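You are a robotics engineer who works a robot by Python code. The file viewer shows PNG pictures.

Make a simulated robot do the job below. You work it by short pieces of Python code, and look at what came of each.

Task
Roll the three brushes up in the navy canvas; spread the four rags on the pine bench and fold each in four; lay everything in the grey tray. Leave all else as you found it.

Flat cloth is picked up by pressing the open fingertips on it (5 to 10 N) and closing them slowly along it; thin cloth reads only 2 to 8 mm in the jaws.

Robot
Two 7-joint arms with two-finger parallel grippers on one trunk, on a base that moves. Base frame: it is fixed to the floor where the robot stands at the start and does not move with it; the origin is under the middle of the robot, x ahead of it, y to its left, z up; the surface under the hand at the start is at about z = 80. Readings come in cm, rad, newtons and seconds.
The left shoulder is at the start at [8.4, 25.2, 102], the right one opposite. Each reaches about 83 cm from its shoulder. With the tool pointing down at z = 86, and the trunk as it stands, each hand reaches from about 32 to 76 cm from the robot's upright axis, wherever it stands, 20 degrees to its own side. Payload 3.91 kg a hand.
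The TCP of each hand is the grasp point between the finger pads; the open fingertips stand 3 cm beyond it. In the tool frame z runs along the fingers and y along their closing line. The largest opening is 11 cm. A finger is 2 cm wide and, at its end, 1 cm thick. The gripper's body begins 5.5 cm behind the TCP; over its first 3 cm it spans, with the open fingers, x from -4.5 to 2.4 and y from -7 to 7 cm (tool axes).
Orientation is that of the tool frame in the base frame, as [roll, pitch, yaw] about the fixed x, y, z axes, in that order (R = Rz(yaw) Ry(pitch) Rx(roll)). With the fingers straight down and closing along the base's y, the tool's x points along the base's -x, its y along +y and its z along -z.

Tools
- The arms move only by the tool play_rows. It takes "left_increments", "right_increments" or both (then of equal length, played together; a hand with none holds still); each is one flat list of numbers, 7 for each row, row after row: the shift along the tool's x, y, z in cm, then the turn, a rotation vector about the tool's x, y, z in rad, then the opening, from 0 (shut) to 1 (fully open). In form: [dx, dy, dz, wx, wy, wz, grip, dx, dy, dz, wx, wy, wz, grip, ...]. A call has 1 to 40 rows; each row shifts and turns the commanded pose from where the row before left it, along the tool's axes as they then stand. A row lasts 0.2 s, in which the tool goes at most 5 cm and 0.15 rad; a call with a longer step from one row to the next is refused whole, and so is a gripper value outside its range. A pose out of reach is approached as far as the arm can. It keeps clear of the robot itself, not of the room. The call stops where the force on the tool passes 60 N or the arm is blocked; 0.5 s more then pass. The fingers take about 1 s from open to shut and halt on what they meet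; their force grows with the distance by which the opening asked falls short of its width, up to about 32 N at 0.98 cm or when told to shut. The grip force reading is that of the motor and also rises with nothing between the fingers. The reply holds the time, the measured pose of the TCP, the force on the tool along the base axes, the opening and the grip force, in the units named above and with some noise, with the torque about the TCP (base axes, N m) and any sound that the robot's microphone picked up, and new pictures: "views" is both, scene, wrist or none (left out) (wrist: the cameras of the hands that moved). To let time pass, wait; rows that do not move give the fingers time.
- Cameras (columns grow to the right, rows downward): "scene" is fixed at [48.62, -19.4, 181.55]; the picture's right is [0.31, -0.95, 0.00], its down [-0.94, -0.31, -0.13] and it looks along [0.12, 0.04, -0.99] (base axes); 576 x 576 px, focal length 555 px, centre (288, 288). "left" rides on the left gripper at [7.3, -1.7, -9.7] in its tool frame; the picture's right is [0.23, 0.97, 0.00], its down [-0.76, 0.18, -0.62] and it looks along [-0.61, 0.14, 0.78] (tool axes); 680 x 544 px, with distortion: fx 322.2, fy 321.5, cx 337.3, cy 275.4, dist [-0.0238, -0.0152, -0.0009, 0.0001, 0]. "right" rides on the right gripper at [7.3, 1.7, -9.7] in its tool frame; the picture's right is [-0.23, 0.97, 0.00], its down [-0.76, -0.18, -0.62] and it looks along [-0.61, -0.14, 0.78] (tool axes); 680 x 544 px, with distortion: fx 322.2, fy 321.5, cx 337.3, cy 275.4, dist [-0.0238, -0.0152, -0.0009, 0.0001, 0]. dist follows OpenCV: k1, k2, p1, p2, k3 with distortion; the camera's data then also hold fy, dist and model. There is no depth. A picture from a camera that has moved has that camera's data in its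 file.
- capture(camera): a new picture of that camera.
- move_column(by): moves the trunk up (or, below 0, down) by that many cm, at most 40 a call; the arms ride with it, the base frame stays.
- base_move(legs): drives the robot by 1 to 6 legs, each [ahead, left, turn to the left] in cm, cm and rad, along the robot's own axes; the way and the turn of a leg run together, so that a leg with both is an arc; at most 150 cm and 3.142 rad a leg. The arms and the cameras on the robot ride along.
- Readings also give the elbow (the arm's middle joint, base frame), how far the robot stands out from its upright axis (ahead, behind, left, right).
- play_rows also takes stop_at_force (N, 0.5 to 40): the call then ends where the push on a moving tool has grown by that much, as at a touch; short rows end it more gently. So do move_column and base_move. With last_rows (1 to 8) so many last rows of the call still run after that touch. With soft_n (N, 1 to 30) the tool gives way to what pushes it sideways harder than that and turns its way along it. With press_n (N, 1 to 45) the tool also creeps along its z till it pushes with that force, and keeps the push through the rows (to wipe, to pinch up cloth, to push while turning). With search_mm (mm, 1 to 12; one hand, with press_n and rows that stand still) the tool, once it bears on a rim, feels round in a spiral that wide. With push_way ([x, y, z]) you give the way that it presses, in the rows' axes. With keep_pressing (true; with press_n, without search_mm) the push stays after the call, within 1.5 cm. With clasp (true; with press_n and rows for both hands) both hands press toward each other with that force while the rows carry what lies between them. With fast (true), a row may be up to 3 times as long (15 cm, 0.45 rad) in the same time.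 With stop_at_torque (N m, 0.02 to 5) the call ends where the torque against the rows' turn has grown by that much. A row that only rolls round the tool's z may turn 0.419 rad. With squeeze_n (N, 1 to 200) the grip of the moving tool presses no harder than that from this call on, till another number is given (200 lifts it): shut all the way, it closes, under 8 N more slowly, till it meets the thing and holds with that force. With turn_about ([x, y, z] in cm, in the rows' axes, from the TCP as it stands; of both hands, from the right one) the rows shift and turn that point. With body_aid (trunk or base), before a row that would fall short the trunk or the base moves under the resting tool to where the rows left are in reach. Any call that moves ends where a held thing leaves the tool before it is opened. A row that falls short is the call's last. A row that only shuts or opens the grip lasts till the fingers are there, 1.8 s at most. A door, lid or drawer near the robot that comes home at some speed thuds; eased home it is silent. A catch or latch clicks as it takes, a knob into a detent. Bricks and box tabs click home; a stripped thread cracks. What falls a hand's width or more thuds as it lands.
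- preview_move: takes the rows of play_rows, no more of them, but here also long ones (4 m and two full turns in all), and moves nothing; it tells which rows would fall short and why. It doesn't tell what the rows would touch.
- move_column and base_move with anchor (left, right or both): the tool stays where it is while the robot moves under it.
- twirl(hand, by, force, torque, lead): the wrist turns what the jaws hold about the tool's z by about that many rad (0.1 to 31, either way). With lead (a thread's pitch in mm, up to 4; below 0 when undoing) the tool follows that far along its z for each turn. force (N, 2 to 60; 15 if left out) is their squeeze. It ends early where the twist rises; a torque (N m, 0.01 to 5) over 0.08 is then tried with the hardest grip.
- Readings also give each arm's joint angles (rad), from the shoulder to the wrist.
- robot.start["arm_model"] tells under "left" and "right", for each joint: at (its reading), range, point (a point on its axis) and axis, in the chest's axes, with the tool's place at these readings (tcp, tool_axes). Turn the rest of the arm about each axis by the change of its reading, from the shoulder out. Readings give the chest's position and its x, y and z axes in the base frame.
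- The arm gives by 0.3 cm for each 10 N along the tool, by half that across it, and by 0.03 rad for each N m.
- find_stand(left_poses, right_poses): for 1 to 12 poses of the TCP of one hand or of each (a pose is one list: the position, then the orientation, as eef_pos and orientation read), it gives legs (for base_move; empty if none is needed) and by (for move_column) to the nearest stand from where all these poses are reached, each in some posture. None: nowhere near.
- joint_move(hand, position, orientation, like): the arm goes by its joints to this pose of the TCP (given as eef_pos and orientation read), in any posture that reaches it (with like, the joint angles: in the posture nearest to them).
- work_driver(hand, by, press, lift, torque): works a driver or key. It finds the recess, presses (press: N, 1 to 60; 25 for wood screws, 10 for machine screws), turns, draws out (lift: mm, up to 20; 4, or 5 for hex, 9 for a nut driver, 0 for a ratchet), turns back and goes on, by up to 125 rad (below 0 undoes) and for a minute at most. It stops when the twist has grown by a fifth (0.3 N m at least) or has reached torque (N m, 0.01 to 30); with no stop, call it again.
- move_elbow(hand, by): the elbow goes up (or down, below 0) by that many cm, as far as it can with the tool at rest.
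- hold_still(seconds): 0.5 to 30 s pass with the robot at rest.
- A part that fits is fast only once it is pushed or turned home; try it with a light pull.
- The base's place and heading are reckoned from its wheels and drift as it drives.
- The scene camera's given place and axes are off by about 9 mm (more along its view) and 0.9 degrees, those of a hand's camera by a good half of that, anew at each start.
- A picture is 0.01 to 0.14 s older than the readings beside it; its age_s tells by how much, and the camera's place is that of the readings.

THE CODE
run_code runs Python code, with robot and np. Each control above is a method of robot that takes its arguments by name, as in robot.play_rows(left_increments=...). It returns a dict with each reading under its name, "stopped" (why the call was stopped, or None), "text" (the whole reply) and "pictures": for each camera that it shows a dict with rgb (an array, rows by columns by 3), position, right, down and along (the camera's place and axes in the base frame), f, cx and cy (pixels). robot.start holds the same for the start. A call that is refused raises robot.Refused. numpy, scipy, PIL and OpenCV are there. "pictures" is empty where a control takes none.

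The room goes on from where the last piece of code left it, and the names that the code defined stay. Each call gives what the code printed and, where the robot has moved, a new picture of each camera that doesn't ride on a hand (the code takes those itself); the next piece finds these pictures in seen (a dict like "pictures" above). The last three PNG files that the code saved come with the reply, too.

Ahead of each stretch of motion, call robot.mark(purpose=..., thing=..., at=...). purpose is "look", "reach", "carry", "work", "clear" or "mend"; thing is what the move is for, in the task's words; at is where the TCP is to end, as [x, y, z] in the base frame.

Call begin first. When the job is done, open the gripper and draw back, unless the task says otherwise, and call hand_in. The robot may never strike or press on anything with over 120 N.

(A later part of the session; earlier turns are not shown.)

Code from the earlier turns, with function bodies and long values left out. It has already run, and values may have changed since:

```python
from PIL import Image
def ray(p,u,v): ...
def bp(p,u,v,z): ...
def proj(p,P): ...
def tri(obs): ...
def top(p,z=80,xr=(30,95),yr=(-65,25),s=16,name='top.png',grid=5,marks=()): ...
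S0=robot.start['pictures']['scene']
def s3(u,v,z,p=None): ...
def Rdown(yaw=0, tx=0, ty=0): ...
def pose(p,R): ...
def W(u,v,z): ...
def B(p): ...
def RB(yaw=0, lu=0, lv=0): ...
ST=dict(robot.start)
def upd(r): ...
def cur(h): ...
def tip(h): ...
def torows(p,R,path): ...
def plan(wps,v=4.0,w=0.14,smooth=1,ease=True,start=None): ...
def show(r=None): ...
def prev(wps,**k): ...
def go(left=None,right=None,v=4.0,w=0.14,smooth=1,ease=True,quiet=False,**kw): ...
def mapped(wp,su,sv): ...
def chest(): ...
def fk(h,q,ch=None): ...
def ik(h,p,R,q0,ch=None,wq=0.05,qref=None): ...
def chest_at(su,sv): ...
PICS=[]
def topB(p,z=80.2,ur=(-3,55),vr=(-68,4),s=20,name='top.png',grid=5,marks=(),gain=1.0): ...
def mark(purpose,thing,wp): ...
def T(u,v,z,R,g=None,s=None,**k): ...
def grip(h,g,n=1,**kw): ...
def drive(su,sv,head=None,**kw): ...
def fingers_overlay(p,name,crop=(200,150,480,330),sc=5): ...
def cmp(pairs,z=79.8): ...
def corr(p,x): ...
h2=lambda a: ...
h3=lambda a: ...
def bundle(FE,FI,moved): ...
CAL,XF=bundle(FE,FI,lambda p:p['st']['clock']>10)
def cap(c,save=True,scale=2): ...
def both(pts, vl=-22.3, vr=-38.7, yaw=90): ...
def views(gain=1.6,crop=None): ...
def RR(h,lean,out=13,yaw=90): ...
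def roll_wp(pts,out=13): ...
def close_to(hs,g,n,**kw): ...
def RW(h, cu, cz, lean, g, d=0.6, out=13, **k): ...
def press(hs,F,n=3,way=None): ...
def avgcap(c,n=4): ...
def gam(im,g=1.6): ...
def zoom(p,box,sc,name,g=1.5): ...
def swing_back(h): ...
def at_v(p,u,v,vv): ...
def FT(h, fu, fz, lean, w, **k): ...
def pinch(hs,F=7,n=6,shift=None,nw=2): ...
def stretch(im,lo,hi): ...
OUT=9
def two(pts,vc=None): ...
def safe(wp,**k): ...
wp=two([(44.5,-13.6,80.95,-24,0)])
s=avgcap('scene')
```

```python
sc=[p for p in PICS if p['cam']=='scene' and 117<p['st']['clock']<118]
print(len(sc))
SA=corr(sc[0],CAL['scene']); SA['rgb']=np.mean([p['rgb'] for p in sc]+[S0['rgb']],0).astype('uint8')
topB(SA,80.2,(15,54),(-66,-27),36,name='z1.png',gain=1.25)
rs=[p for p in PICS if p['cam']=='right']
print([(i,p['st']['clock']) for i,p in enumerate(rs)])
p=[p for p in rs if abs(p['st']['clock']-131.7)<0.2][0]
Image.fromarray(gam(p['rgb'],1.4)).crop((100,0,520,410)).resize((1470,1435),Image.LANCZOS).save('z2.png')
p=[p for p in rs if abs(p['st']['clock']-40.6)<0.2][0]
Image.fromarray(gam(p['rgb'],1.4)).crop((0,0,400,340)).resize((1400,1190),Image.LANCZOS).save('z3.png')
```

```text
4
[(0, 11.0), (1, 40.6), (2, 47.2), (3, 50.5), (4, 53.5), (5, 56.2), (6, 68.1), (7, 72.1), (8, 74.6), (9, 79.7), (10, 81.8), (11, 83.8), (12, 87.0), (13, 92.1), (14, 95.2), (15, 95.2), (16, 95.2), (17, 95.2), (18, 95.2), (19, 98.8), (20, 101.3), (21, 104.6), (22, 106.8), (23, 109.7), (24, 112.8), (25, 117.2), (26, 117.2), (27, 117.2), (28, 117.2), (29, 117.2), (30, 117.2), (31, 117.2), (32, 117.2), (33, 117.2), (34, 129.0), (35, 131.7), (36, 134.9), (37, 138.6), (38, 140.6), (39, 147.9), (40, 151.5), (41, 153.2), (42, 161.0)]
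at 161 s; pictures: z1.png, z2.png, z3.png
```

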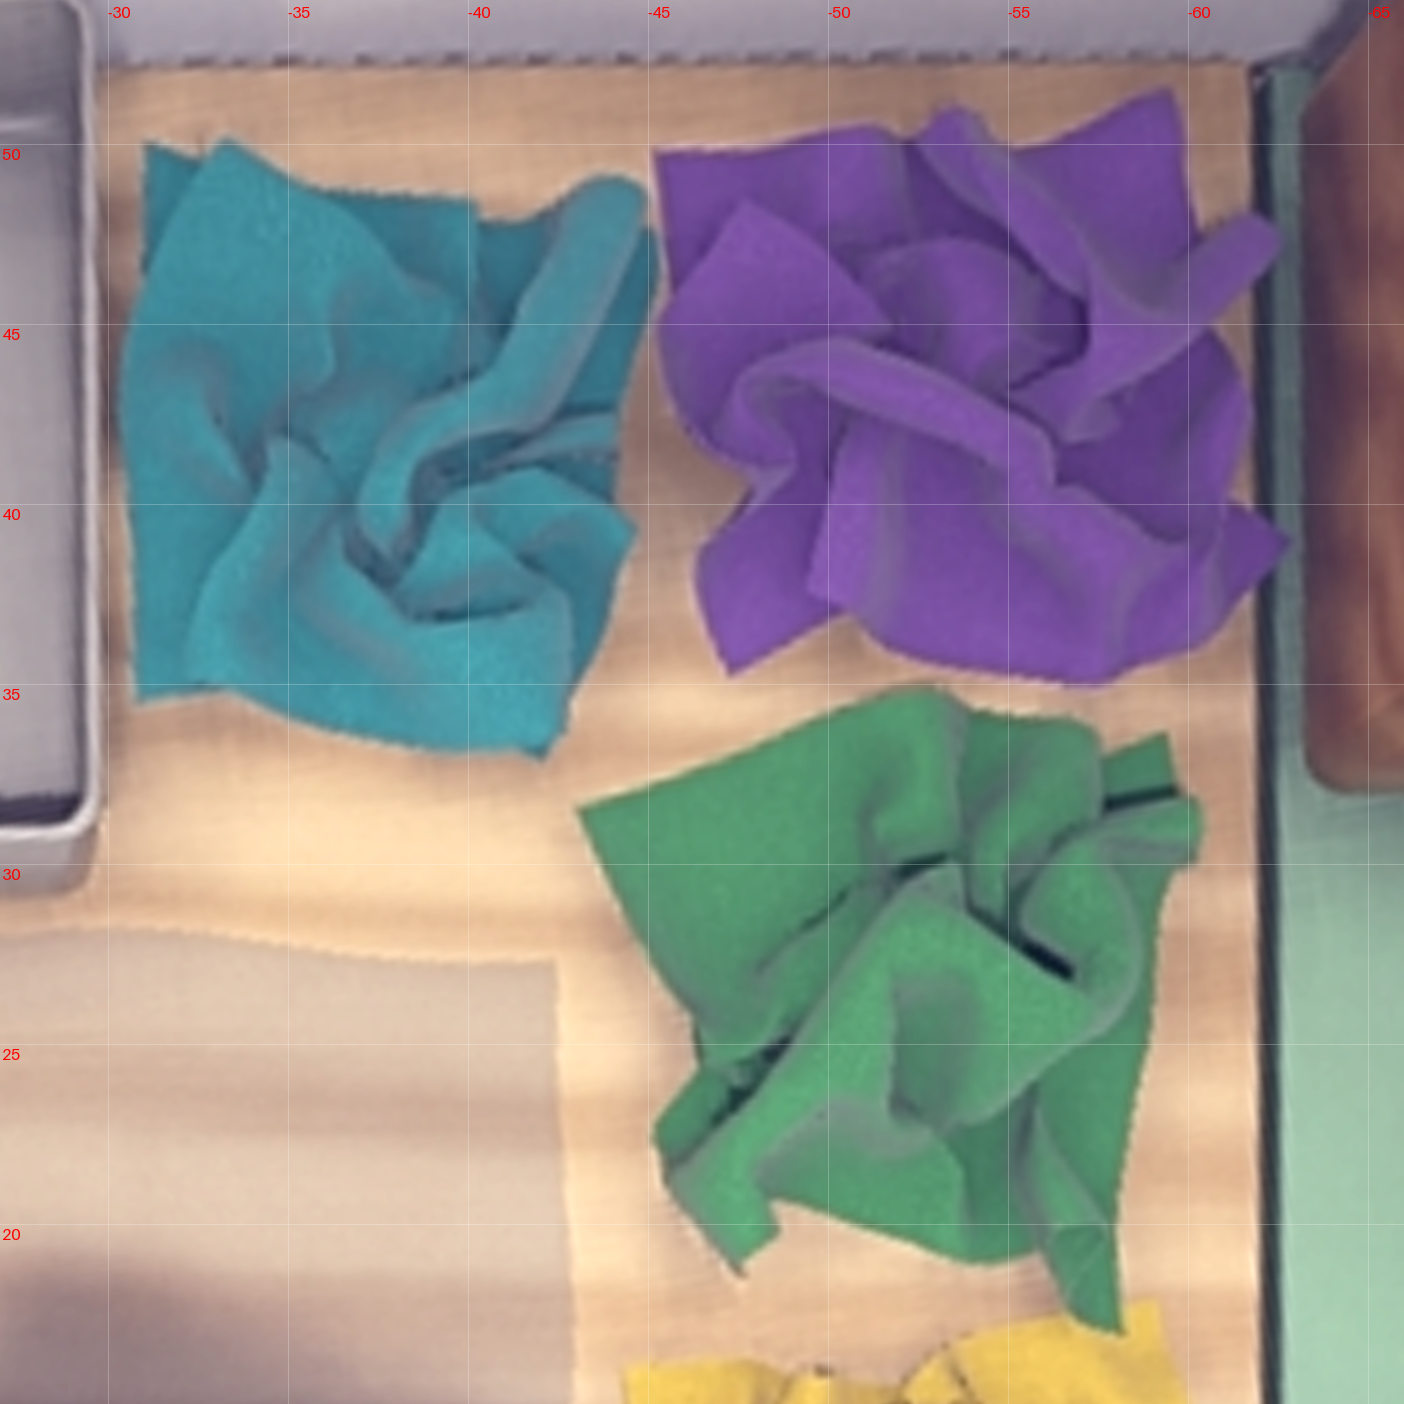

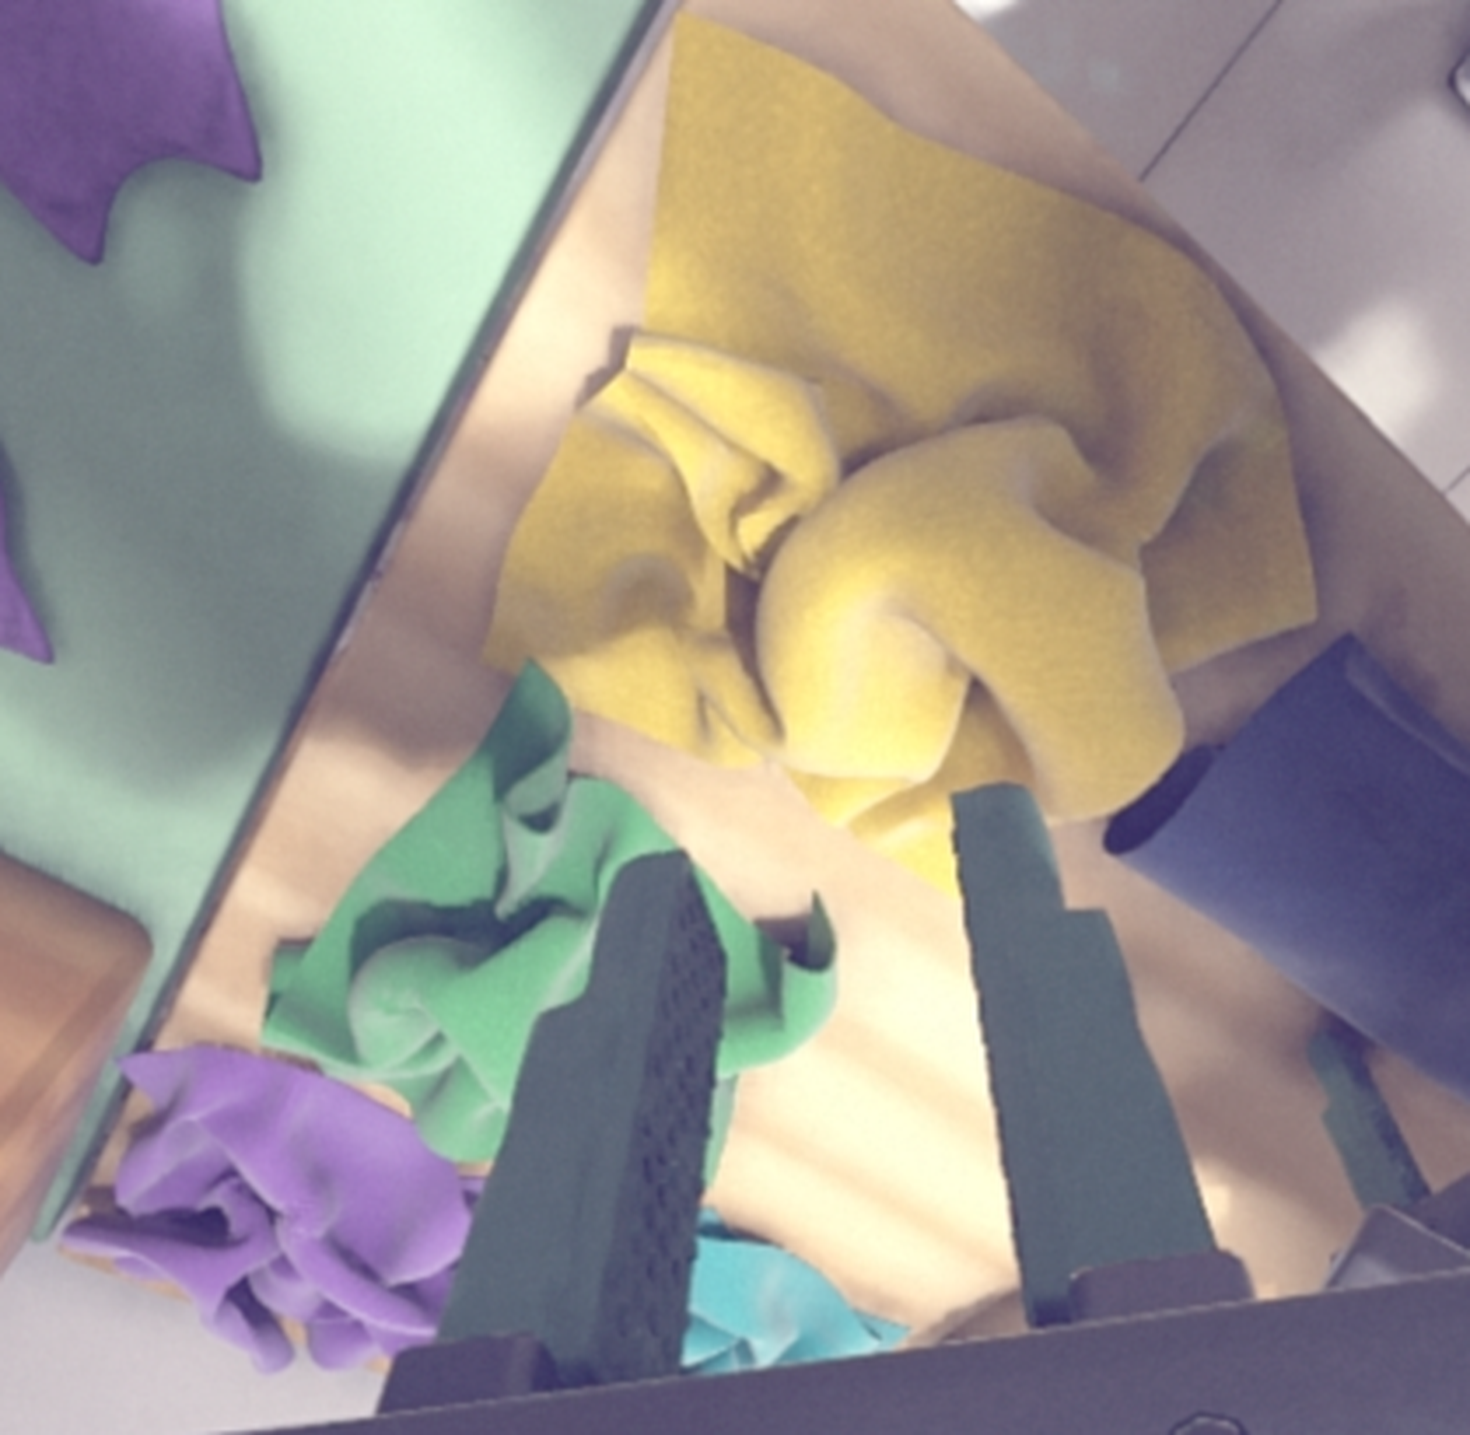

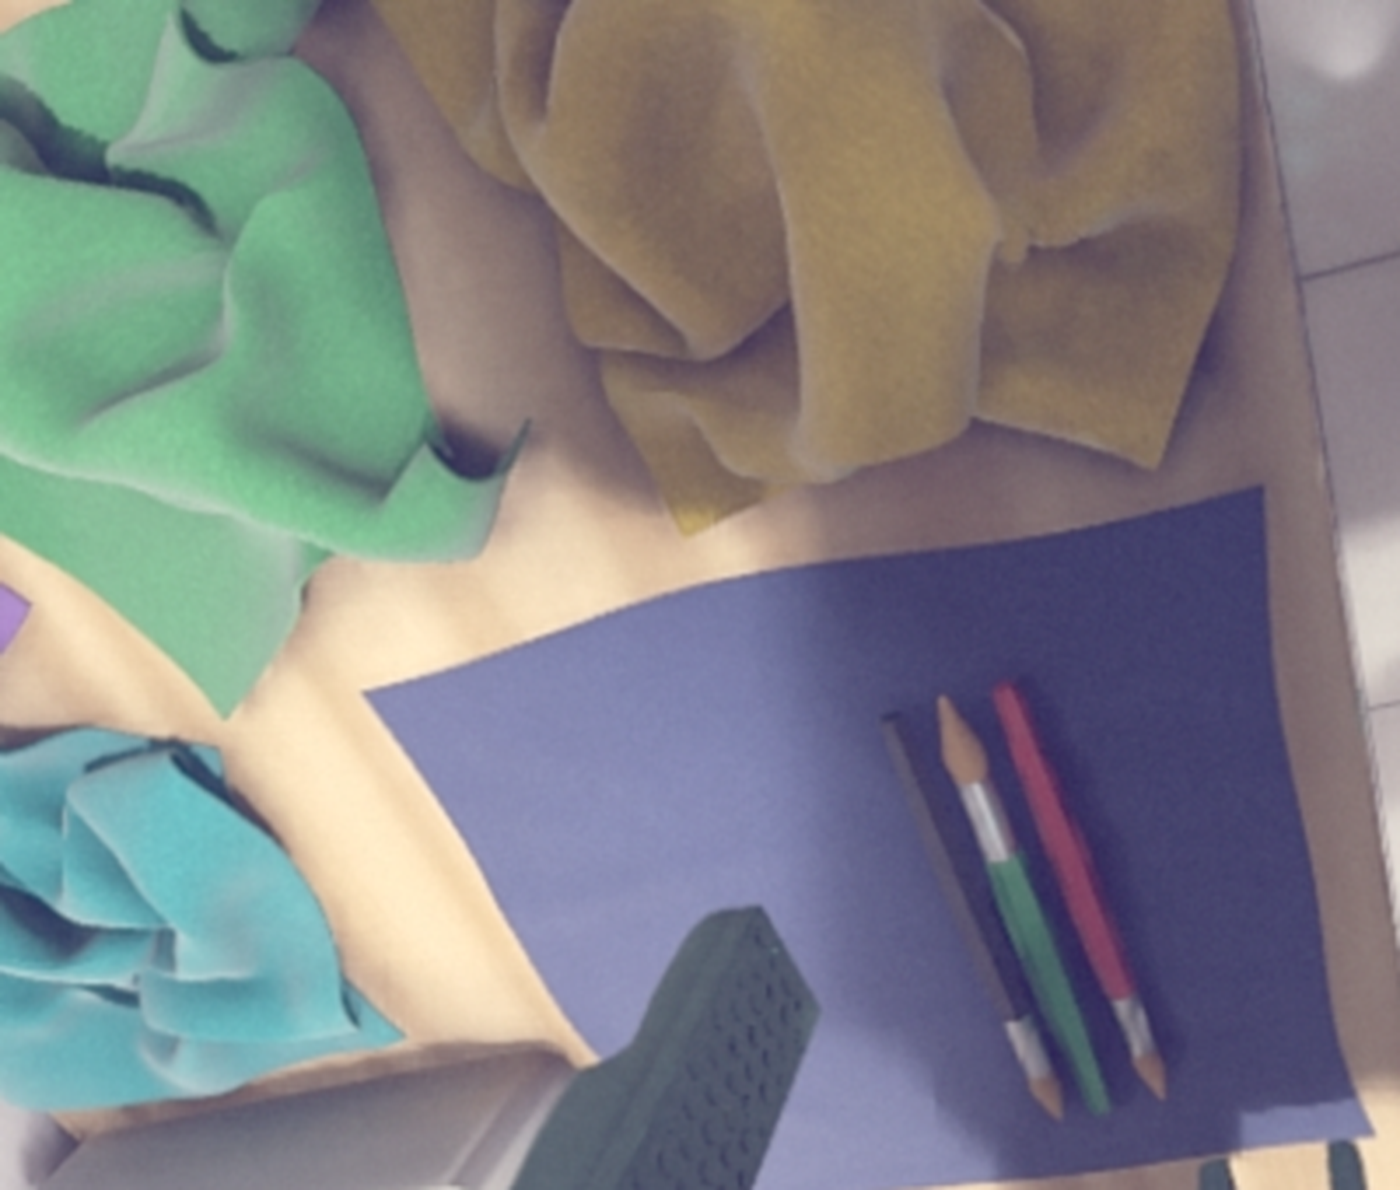

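```python
import inspect
p=avgcap('scene',4)
from PIL import Image
Image.fromarray(p['rgb'].astype(np.uint8)).resize((1152,1152),Image.LANCZOS).save('scene2.png')
print(tip('left'),tip('right'))
```

```text
[45.99 -7.67 86.48] [ 37.96 -24.    91.97]
at 161 s; pictures: scene2.png
```

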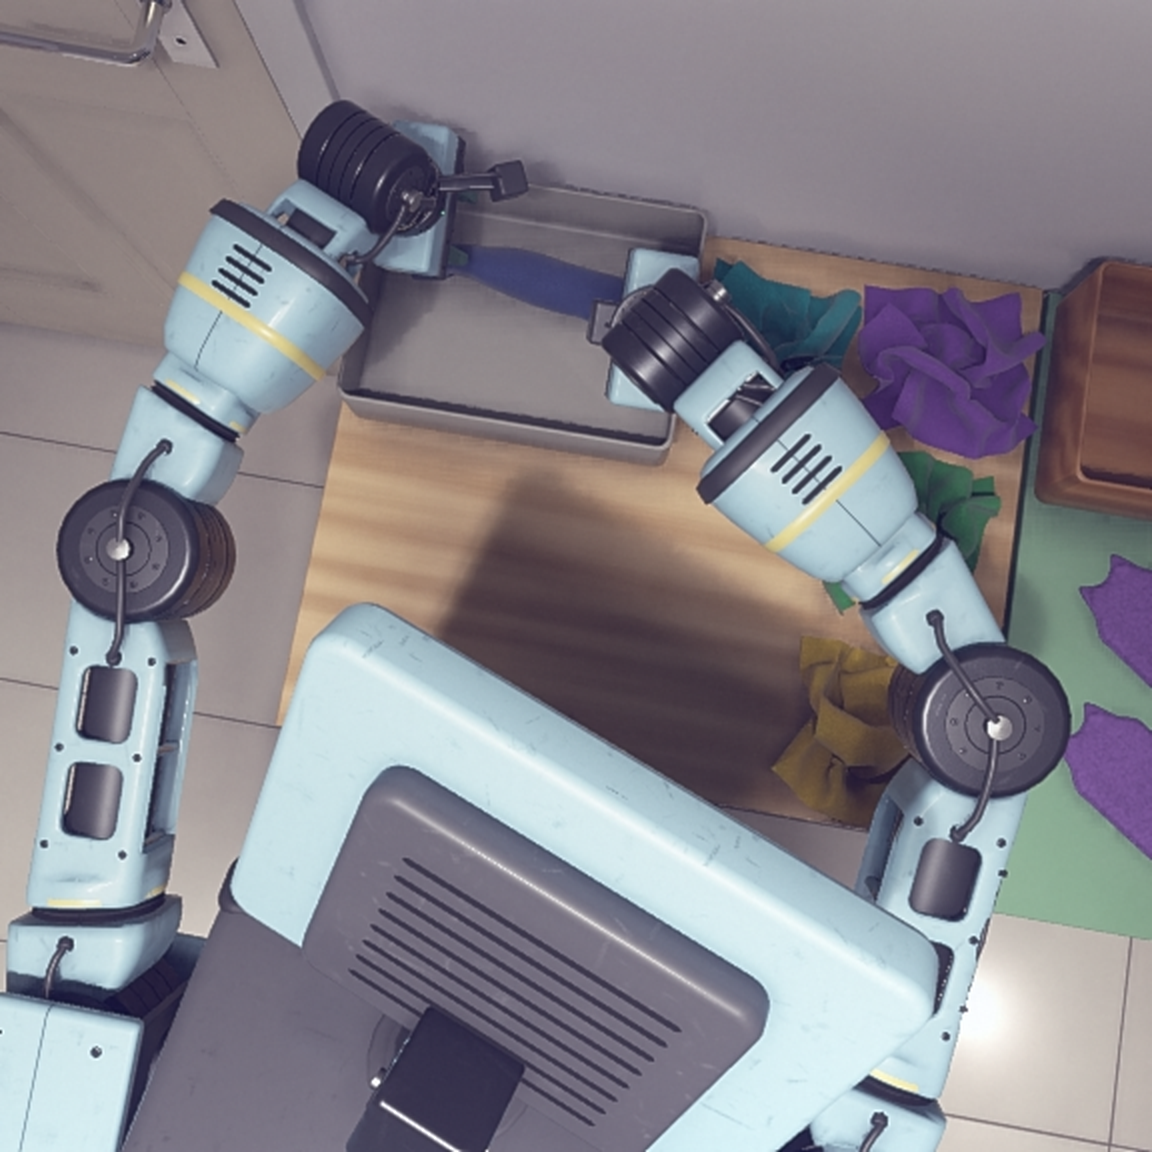

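```python
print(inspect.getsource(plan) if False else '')
for i,q in enumerate(PICS):
    if q['cam']=='scene': print(i,q['st'].get('clock'),B(np.array(q['st']['left_eef_pos'])),B(np.array(q['st']['right_eef_pos'])))
print(ST.keys())
```

```text
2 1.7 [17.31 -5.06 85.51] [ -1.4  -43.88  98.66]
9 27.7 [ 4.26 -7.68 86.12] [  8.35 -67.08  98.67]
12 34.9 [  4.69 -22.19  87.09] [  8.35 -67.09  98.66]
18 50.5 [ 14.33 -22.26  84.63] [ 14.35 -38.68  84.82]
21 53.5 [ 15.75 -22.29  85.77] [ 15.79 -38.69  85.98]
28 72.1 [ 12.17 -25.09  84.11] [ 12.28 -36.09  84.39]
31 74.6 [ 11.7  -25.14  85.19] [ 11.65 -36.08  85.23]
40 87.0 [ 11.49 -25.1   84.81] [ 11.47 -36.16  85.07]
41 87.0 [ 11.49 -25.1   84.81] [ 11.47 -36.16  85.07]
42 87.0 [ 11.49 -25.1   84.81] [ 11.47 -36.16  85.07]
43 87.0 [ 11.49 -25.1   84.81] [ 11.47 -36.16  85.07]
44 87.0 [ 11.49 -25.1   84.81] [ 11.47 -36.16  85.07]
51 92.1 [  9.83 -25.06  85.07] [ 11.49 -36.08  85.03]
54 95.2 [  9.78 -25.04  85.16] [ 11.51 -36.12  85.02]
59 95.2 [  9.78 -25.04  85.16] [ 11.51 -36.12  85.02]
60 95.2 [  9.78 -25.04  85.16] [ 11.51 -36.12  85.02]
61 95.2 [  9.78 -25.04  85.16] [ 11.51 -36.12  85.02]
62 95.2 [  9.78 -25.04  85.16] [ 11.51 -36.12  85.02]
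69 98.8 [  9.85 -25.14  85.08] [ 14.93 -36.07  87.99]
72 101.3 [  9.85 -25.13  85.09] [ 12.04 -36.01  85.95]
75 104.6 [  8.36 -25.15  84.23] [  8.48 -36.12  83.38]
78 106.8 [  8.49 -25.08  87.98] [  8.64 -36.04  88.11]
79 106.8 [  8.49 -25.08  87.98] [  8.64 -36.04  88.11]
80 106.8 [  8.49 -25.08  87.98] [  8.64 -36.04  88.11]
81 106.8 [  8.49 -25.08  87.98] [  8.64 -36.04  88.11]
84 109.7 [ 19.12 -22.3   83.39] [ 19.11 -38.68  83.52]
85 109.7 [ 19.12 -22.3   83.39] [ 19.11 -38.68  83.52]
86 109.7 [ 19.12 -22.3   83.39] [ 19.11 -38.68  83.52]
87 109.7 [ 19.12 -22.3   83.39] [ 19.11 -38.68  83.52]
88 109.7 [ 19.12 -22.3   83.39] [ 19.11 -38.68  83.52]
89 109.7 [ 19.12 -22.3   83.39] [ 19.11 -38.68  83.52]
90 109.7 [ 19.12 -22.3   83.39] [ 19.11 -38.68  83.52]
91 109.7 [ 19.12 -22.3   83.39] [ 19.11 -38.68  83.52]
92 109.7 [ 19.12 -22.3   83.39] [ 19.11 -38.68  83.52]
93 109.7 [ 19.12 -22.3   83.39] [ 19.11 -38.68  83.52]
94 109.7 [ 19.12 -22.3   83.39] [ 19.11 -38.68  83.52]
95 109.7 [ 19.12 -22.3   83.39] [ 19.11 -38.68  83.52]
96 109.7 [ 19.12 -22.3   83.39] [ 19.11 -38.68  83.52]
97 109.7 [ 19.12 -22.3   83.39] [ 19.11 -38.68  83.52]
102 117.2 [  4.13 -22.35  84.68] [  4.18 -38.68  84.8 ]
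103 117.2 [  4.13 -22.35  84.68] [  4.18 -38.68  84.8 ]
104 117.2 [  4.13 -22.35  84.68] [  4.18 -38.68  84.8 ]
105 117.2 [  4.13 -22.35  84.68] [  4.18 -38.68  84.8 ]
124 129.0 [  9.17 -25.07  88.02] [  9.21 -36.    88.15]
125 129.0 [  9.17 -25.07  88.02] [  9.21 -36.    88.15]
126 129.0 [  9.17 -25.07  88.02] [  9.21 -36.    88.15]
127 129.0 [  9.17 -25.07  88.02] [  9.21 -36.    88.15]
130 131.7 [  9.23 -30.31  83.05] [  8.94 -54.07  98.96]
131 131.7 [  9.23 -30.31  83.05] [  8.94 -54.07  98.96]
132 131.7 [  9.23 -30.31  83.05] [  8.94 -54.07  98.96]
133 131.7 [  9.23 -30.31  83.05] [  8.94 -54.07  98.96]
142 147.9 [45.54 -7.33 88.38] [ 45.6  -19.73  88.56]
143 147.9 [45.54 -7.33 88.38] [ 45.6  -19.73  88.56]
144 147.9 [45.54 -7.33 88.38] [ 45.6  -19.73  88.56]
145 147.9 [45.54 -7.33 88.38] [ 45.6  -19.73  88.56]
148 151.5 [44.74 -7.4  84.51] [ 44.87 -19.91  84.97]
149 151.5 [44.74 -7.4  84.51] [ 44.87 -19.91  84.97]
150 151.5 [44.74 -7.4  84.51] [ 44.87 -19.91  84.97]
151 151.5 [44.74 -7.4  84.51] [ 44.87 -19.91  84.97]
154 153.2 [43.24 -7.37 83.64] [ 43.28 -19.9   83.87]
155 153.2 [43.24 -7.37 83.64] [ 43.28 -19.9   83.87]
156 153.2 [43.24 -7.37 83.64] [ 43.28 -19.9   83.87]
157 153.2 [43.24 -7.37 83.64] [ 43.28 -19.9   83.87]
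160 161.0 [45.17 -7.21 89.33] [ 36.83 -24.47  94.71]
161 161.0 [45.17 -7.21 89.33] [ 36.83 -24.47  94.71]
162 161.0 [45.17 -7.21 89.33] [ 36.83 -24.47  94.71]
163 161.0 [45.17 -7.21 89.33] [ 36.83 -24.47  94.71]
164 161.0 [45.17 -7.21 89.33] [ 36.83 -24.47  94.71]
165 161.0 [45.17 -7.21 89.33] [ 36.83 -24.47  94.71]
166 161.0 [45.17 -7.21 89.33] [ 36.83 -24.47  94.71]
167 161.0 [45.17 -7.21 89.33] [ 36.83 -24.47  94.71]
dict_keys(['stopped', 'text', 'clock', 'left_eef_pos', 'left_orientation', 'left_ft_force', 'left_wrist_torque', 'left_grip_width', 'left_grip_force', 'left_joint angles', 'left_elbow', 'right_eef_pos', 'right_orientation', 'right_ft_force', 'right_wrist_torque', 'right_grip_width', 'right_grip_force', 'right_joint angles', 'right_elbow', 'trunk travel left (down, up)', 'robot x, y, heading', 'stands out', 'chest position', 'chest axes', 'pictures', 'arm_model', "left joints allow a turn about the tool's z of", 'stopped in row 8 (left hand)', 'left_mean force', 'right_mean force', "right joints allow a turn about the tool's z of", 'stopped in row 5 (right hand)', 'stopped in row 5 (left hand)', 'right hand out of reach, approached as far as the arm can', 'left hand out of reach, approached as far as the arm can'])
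at 161 s; pictures: none, as the robot has not moved
```

```python
def avgP(idx):
    p=dict(PICS[idx[-1]]); p['rgb']=np.mean([PICS[i]['rgb'] for i in idx],0).round().astype('uint8'); return corr(p,CAL['scene'])
pa=avgP([142,143,144,145]); pb=avgP([2]); pc=avgP([9,12])
topB(pa,80.5,(-3,55),(-68,-26),22,'ta.png',gain=1.4)
topB(pb,80.5,(-3,55),(-68,-26),22,'tb.png',gain=1.4)
topB(pc,80.5,(-3,55),(-68,-26),22,'tc.png',gain=1.4)
```

```text
at 161 s; pictures: ta.png, tb.png, tc.png
```

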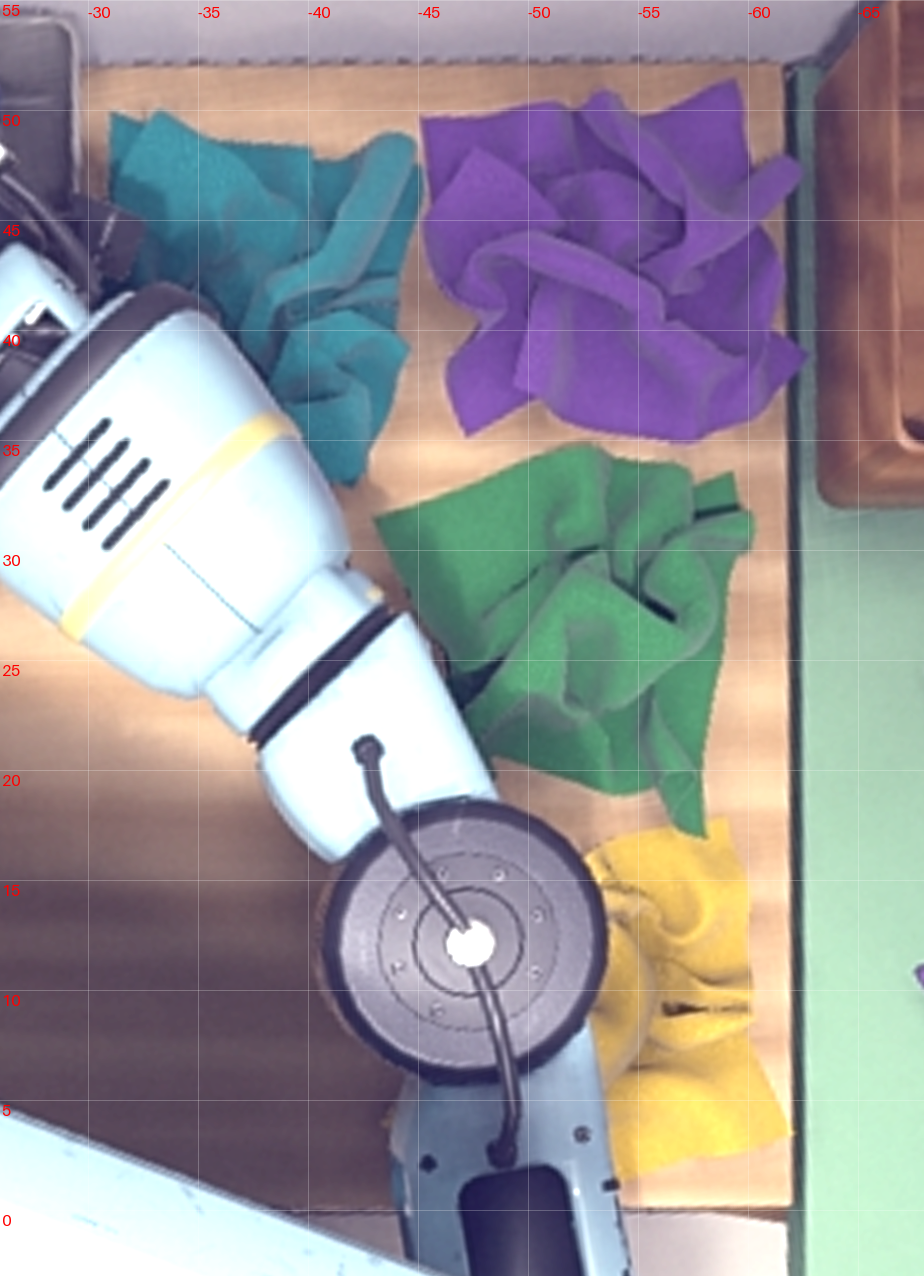

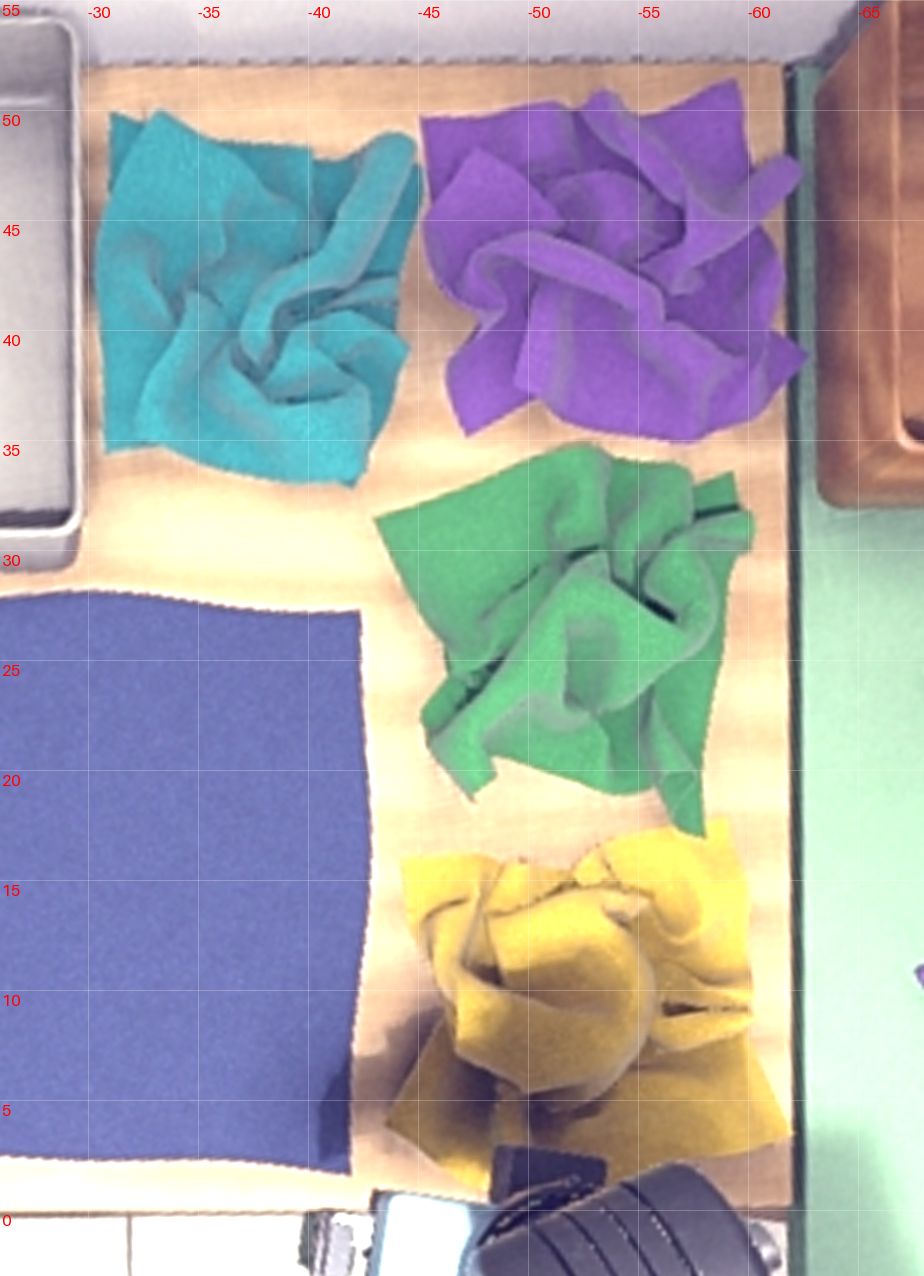

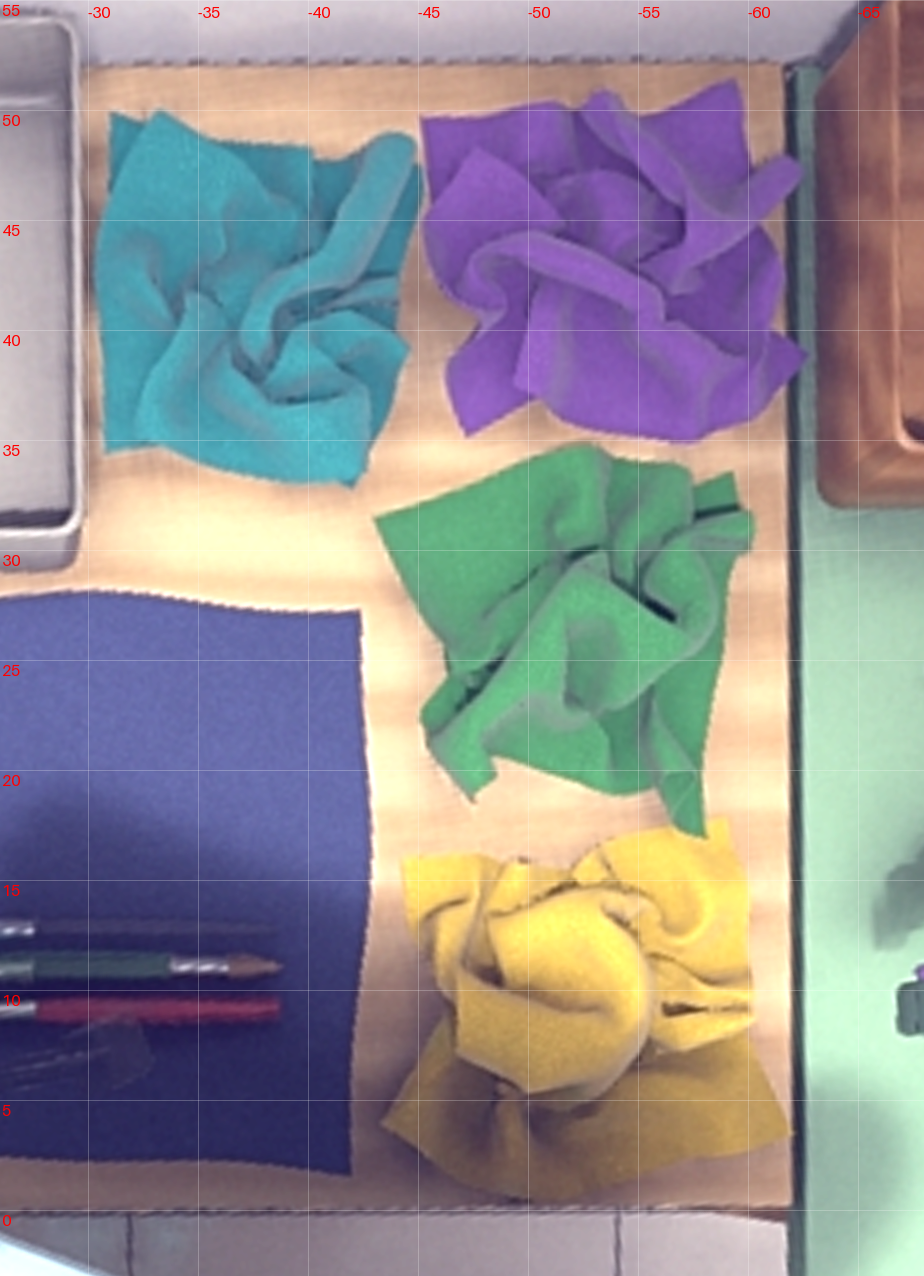

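```python
SU,SV=-36.0,-33.0
RL=RB(62,0,5); RRt=RB(103,0,-5)
preL=T(5.0,-45.0,89,RL,g=0.27); preR=T(5.0,-60.8,89,RRt,g=0.27)
wp={'left':[T(41,-10,93,RR('left',-16,9)),mapped(preL,SU,SV)],'right':[T(33,-27,93,RR('right',-18,9)),mapped(preR,SU,SV)]}
print(prev(wp))
print(B(mapped(preL,SU,SV)['p']),B(mapped(preR,SU,SV)['p']))
# later poses from that stand
def M(*a,**k): return mapped(T(*a,**k),SU,SV)
wp2={'left':wp['left']+[M(5,-45,80,RL),M(12,-30,106,RB(90)),M(25,-16,106,RB(90)),M(1,-16,80,RB(90)),M(25,-16,80,RB(90))],
     'right':wp['right']+[M(5,-60.8,80,RRt),M(12,-50,106,RB(90)),M(25,-38,106,RB(90)),M(1,-38,80,RB(90)),M(25,-38,80,RB(90))]}
print(prev(wp2))
print(ST['stands out'])
```

```text
every row is in reach
[ 10.11 -34.37  91.99] [ 10.06 -50.69  91.99]
every row is in reach
[80.0, 32.0, 34.0, 35.0]
at 161 s; pictures: scene
```

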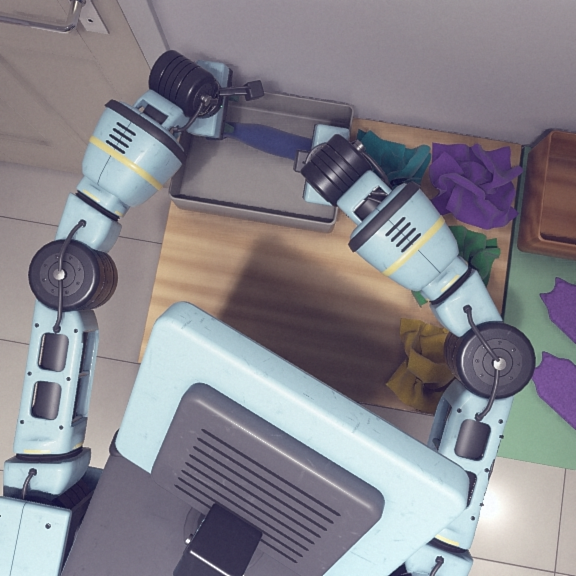

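```python
SU,SV=-36.6,-29.8
wp={'left':[T(41,-10,93,RR('left',-16,9)),mapped(preL,SU,SV)],'right':[T(33,-27,93,RR('right',-18,9)),mapped(preR,SU,SV)]}
mark('reach','yellow rag',preL)
safe(wp)
drive(SU,SV)
pl,pr=views()
```

```text
L tip [ 10.7  -37.83  89.22] F [-0.9, 0.5, 0.1] w 2.93 gf 0.0 q [ 2.43 -0.15 -1.54  1.46 -1.33  1.5  -0.45] elb [  9.  -5. 110.]
R tip [ 10.69 -53.7   89.03] F [-0.1, -0.1, -0.1] w 3.0 gf 0.0 q [ 2.42  1.25 -1.53  2.17  1.83 -1.68 -0.85] elb [ -9. -78. 105.]
t 164.9 stopped None
  > left joints allow a turn about the tool's z of: [2.443, -3.491]
  > right joints allow a turn about the tool's z of: [3.84, -2.094]
L tip [  5.07 -44.94  89.22] F [-0.5, -0.1, -0.2] w 2.93 gf 0.0 q [ 2.43 -0.15 -1.54  1.46 -1.33  1.5  -0.45] elb [  3. -12. 110.]
R tip [  5.13 -60.79  89.05] F [-0.1, -0.1, 0.0] w 3.0 gf 0.0 q [ 2.42  1.25 -1.53  2.17  1.83 -1.68 -0.84] elb [-15. -85. 105.]
t 166.6 stopped None
stand [-36.56 -29.72   0.  ] 0.154
at 167 s; pictures: scene, hands.png
```

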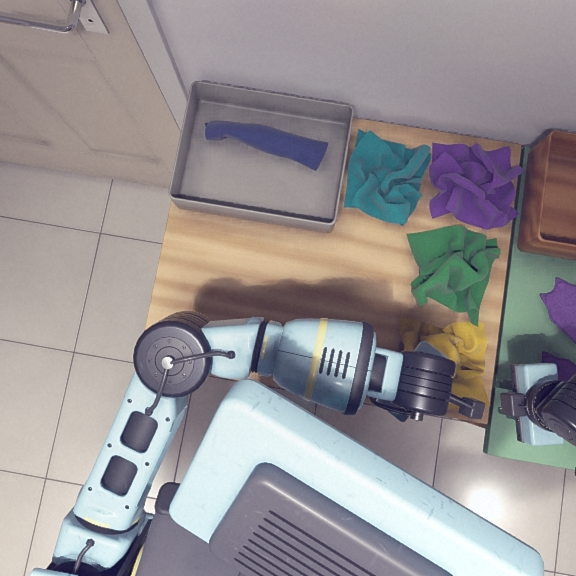

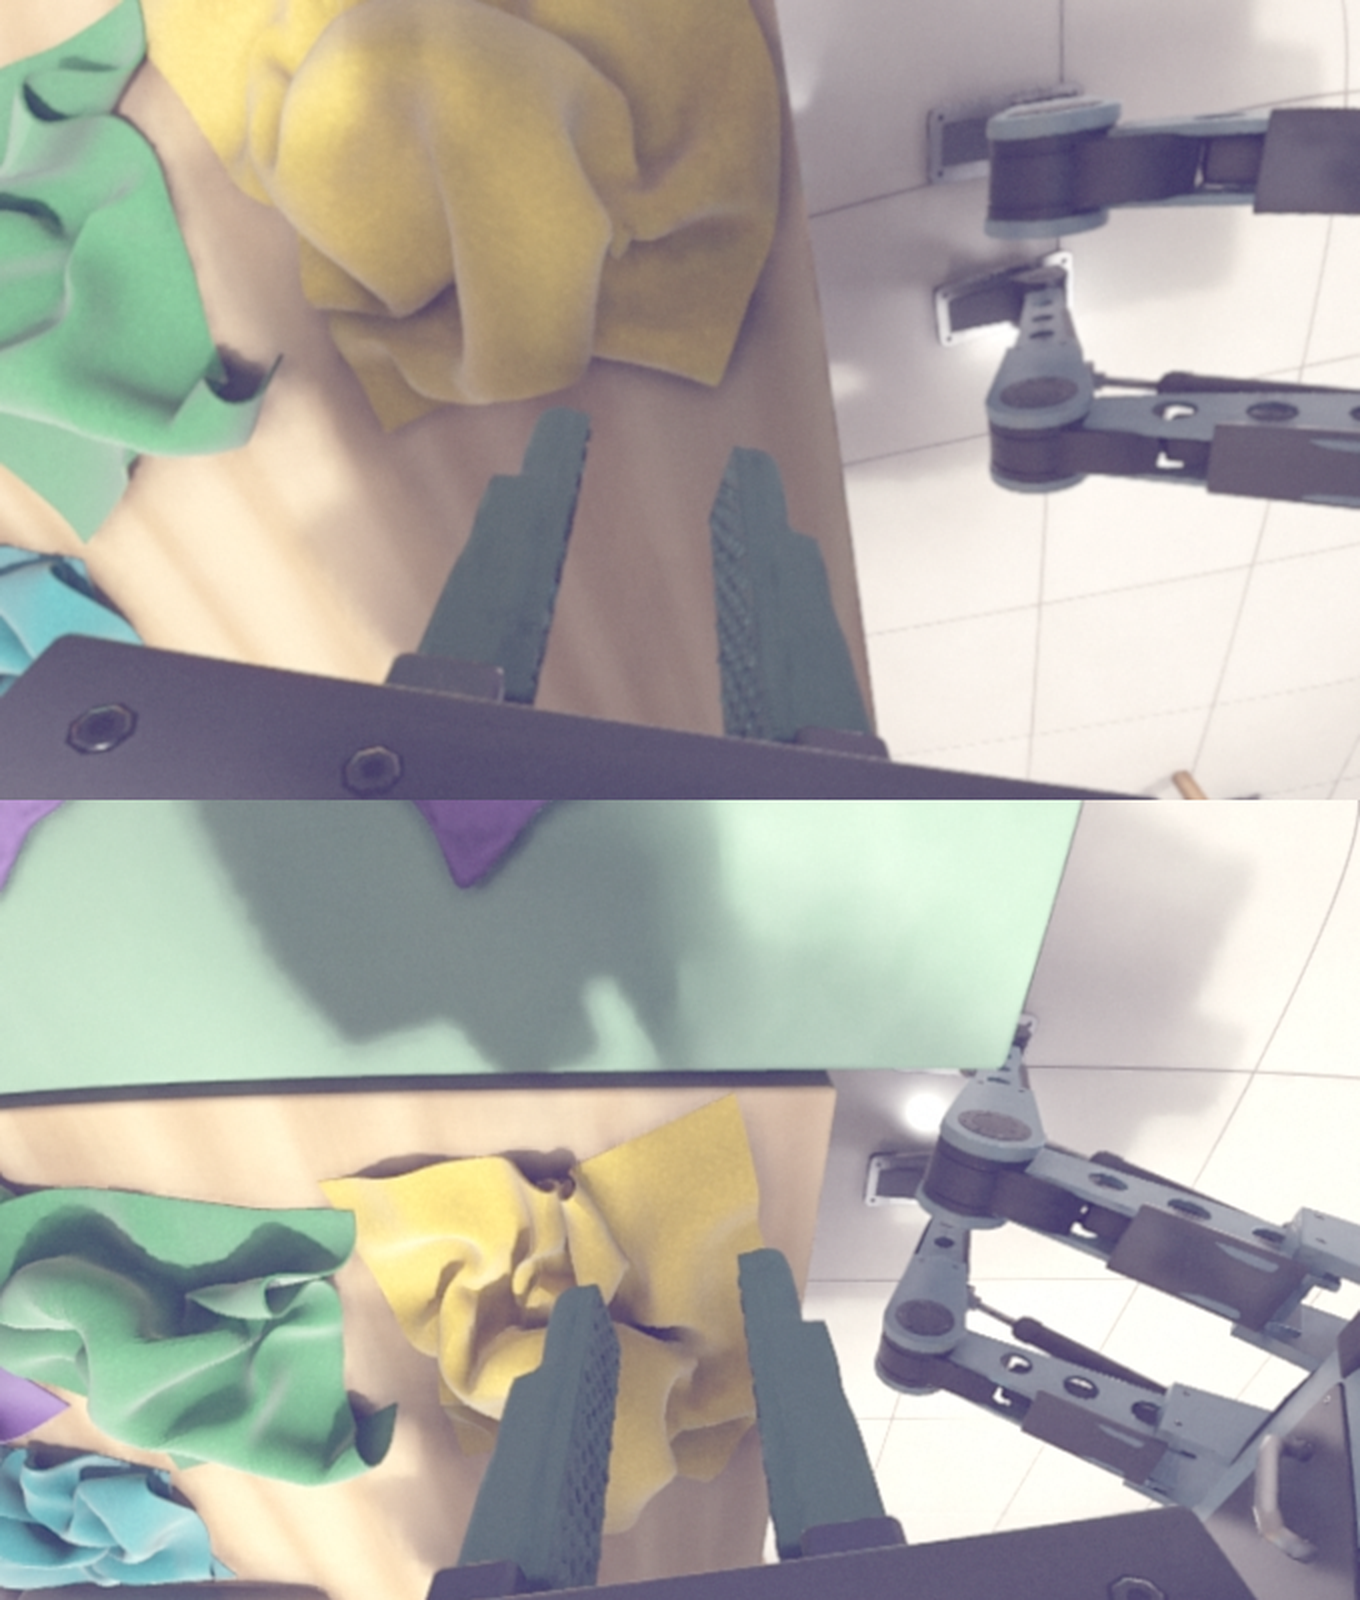

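```python
ps=avgcap('scene',3)
print('NL tri',tri([(pl,359,193),(pr,356,340.5)]) if True else '')
```

```text
NL tri (array([ 49.69, -36.52,  81.82]), [0.11, 0.11])
at 167 s; pictures: none, as the robot has not moved
```

```python
def triB(obs):
    X,e=tri(obs); return B(X),e
print('NL',triB([(pl,359,193),(pr,356,340.5)]))
for z in (80,81,82): print(z,'NL l',B(bp(pl,359,193,z)),'NL r',B(bp(pr,356,340.5,z)),'NR r',B(bp(pr,367.5,148,z)), 'NR scene', B(bp(pa,*proj(pa,W(3.4,-62.2,80.5)),z)),'NL scene',B(bp(pa,*proj(pa,W(3.9,-43.6,80.5)),z)))
print('bench corner',B(bp(pr,417,144,79.9)))
topB(pl,81.5,(-3,22),(-64,-38),36,'tl.png',gain=1.3,grid=2)
topB(pr,80.2,(-3,22),(-66,-40),36,'tr.png',gain=1.1,grid=2)
```

```text
NL (array([  3.64, -43.84,  81.82]), [0.11, 0.11])
80 NL l [  3.83 -43.21  80.  ] NL r [  3.38 -41.33  80.  ] NR r [  3.34 -62.02  80.  ] NR scene [  3.39 -62.38  80.  ] NL scene [  3.9  -43.68  80.  ]
81 NL l [  3.78 -43.55  81.  ] NL r [  3.46 -42.73  81.  ] NR r [  3.42 -62.41  81.  ] NR scene [  3.41 -62.02  81.  ] NL scene [  3.9  -43.52  81.  ]
82 NL l [  3.74 -43.89  82.  ] NL r [  3.54 -44.12  82.  ] NR r [  3.5 -62.8  82. ] NR scene [  3.42 -61.67  82.  ] NL scene [  3.91 -43.35  82.  ]
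bench corner [  0.2  -62.24  79.9 ]
at 167 s; pictures: tl.png, tr.png
```

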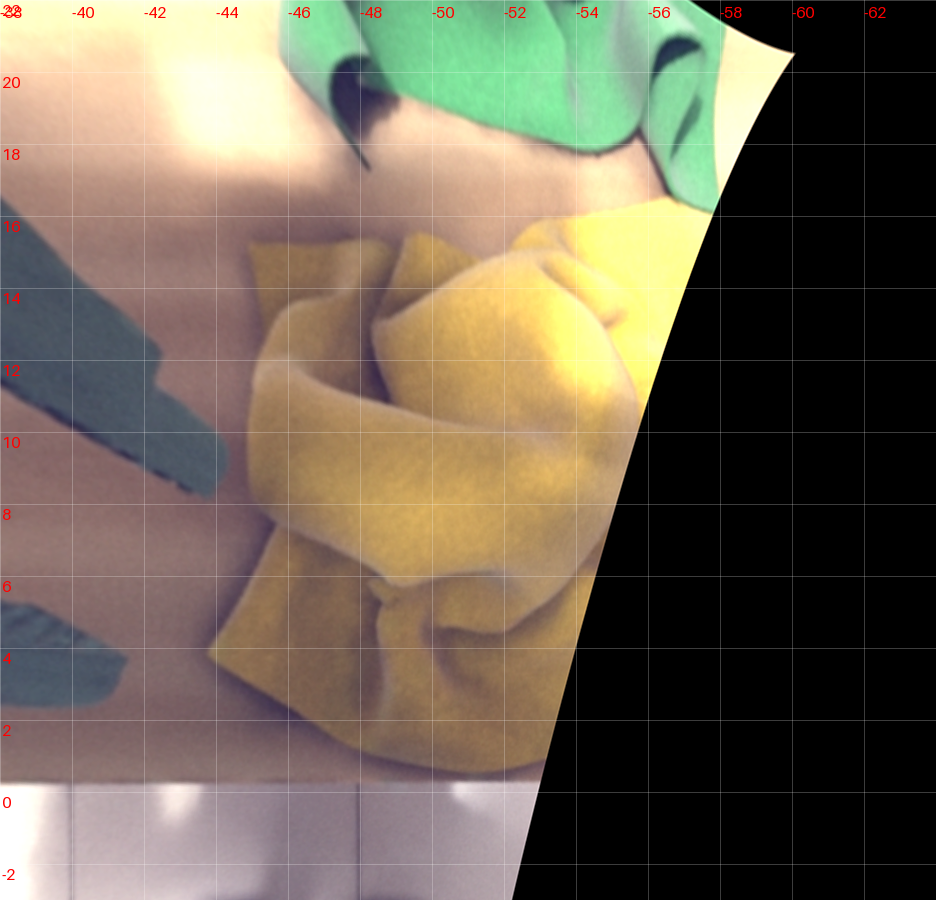

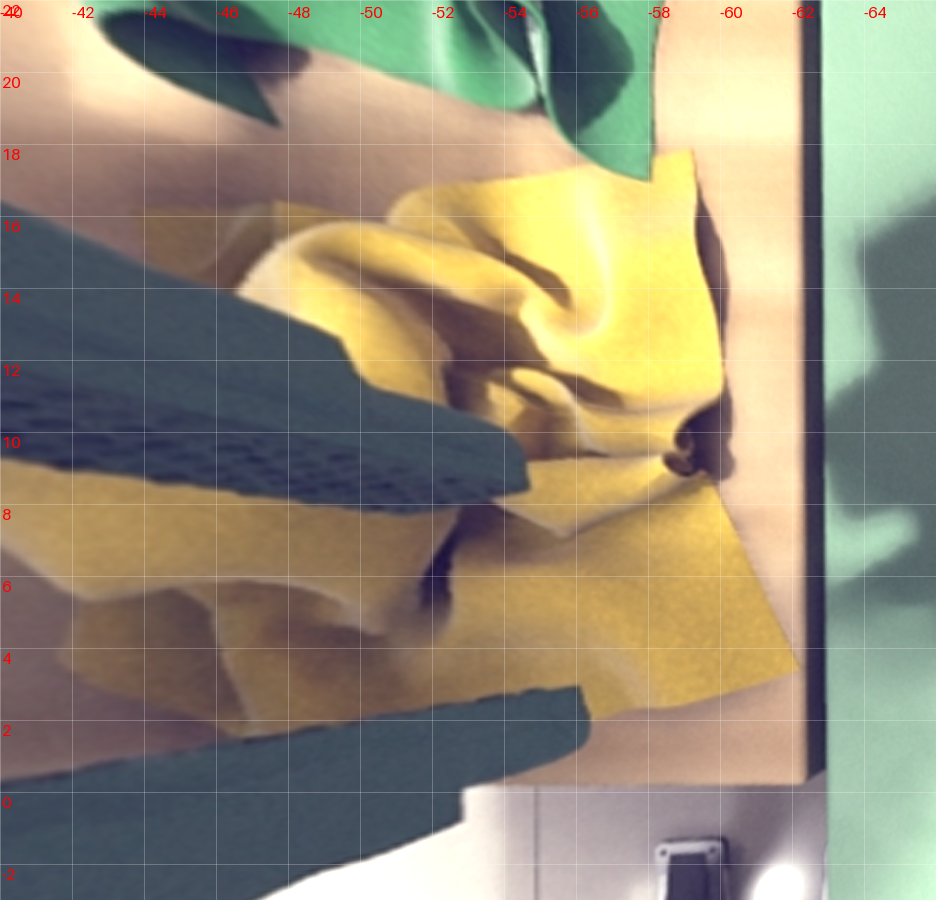

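```python
RL=RB(60,0,5); RRt=RB(108,0,-5)
gl=T(4.4,-45.7,80.4,RL,g=0.225,s=2); gr=T(4.6,-60.1,80.6,RRt,g=0.225,s=2)
mark('reach','yellow rag',gl)
safe({'left':[T(3.4,-44.9,84.5,RL,g=0.225),T(4.3,-45.6,82.3,RL,g=0.225,s=2),gl],'right':[T(4.7,-60.3,84.5,RRt,g=0.225),T(4.6,-60.1,82.5,RRt,g=0.225,s=2),gr]})
pl,pr=views()
```

```text
L tip [  4.38 -45.71  80.39] F [-0.2, 0.2, 0.5] w 2.33 gf 0.0 q [ 2.29 -0.17 -1.67  1.49 -1.45  1.38 -0.44] elb [  4. -13. 105.]
R tip [  4.59 -60.12  80.57] F [-0.1, -0.1, 0.1] w 2.4 gf 0.0 q [ 2.23  1.27 -1.6   2.24  1.64 -1.51 -0.91] elb [-15. -86. 102.]
t 168.4 stopped None
  > left joints allow a turn about the tool's z of: [2.443, -2.094]
  > right joints allow a turn about the tool's z of: [3.84, -2.094]
at 168 s; pictures: scene, hands.png
```

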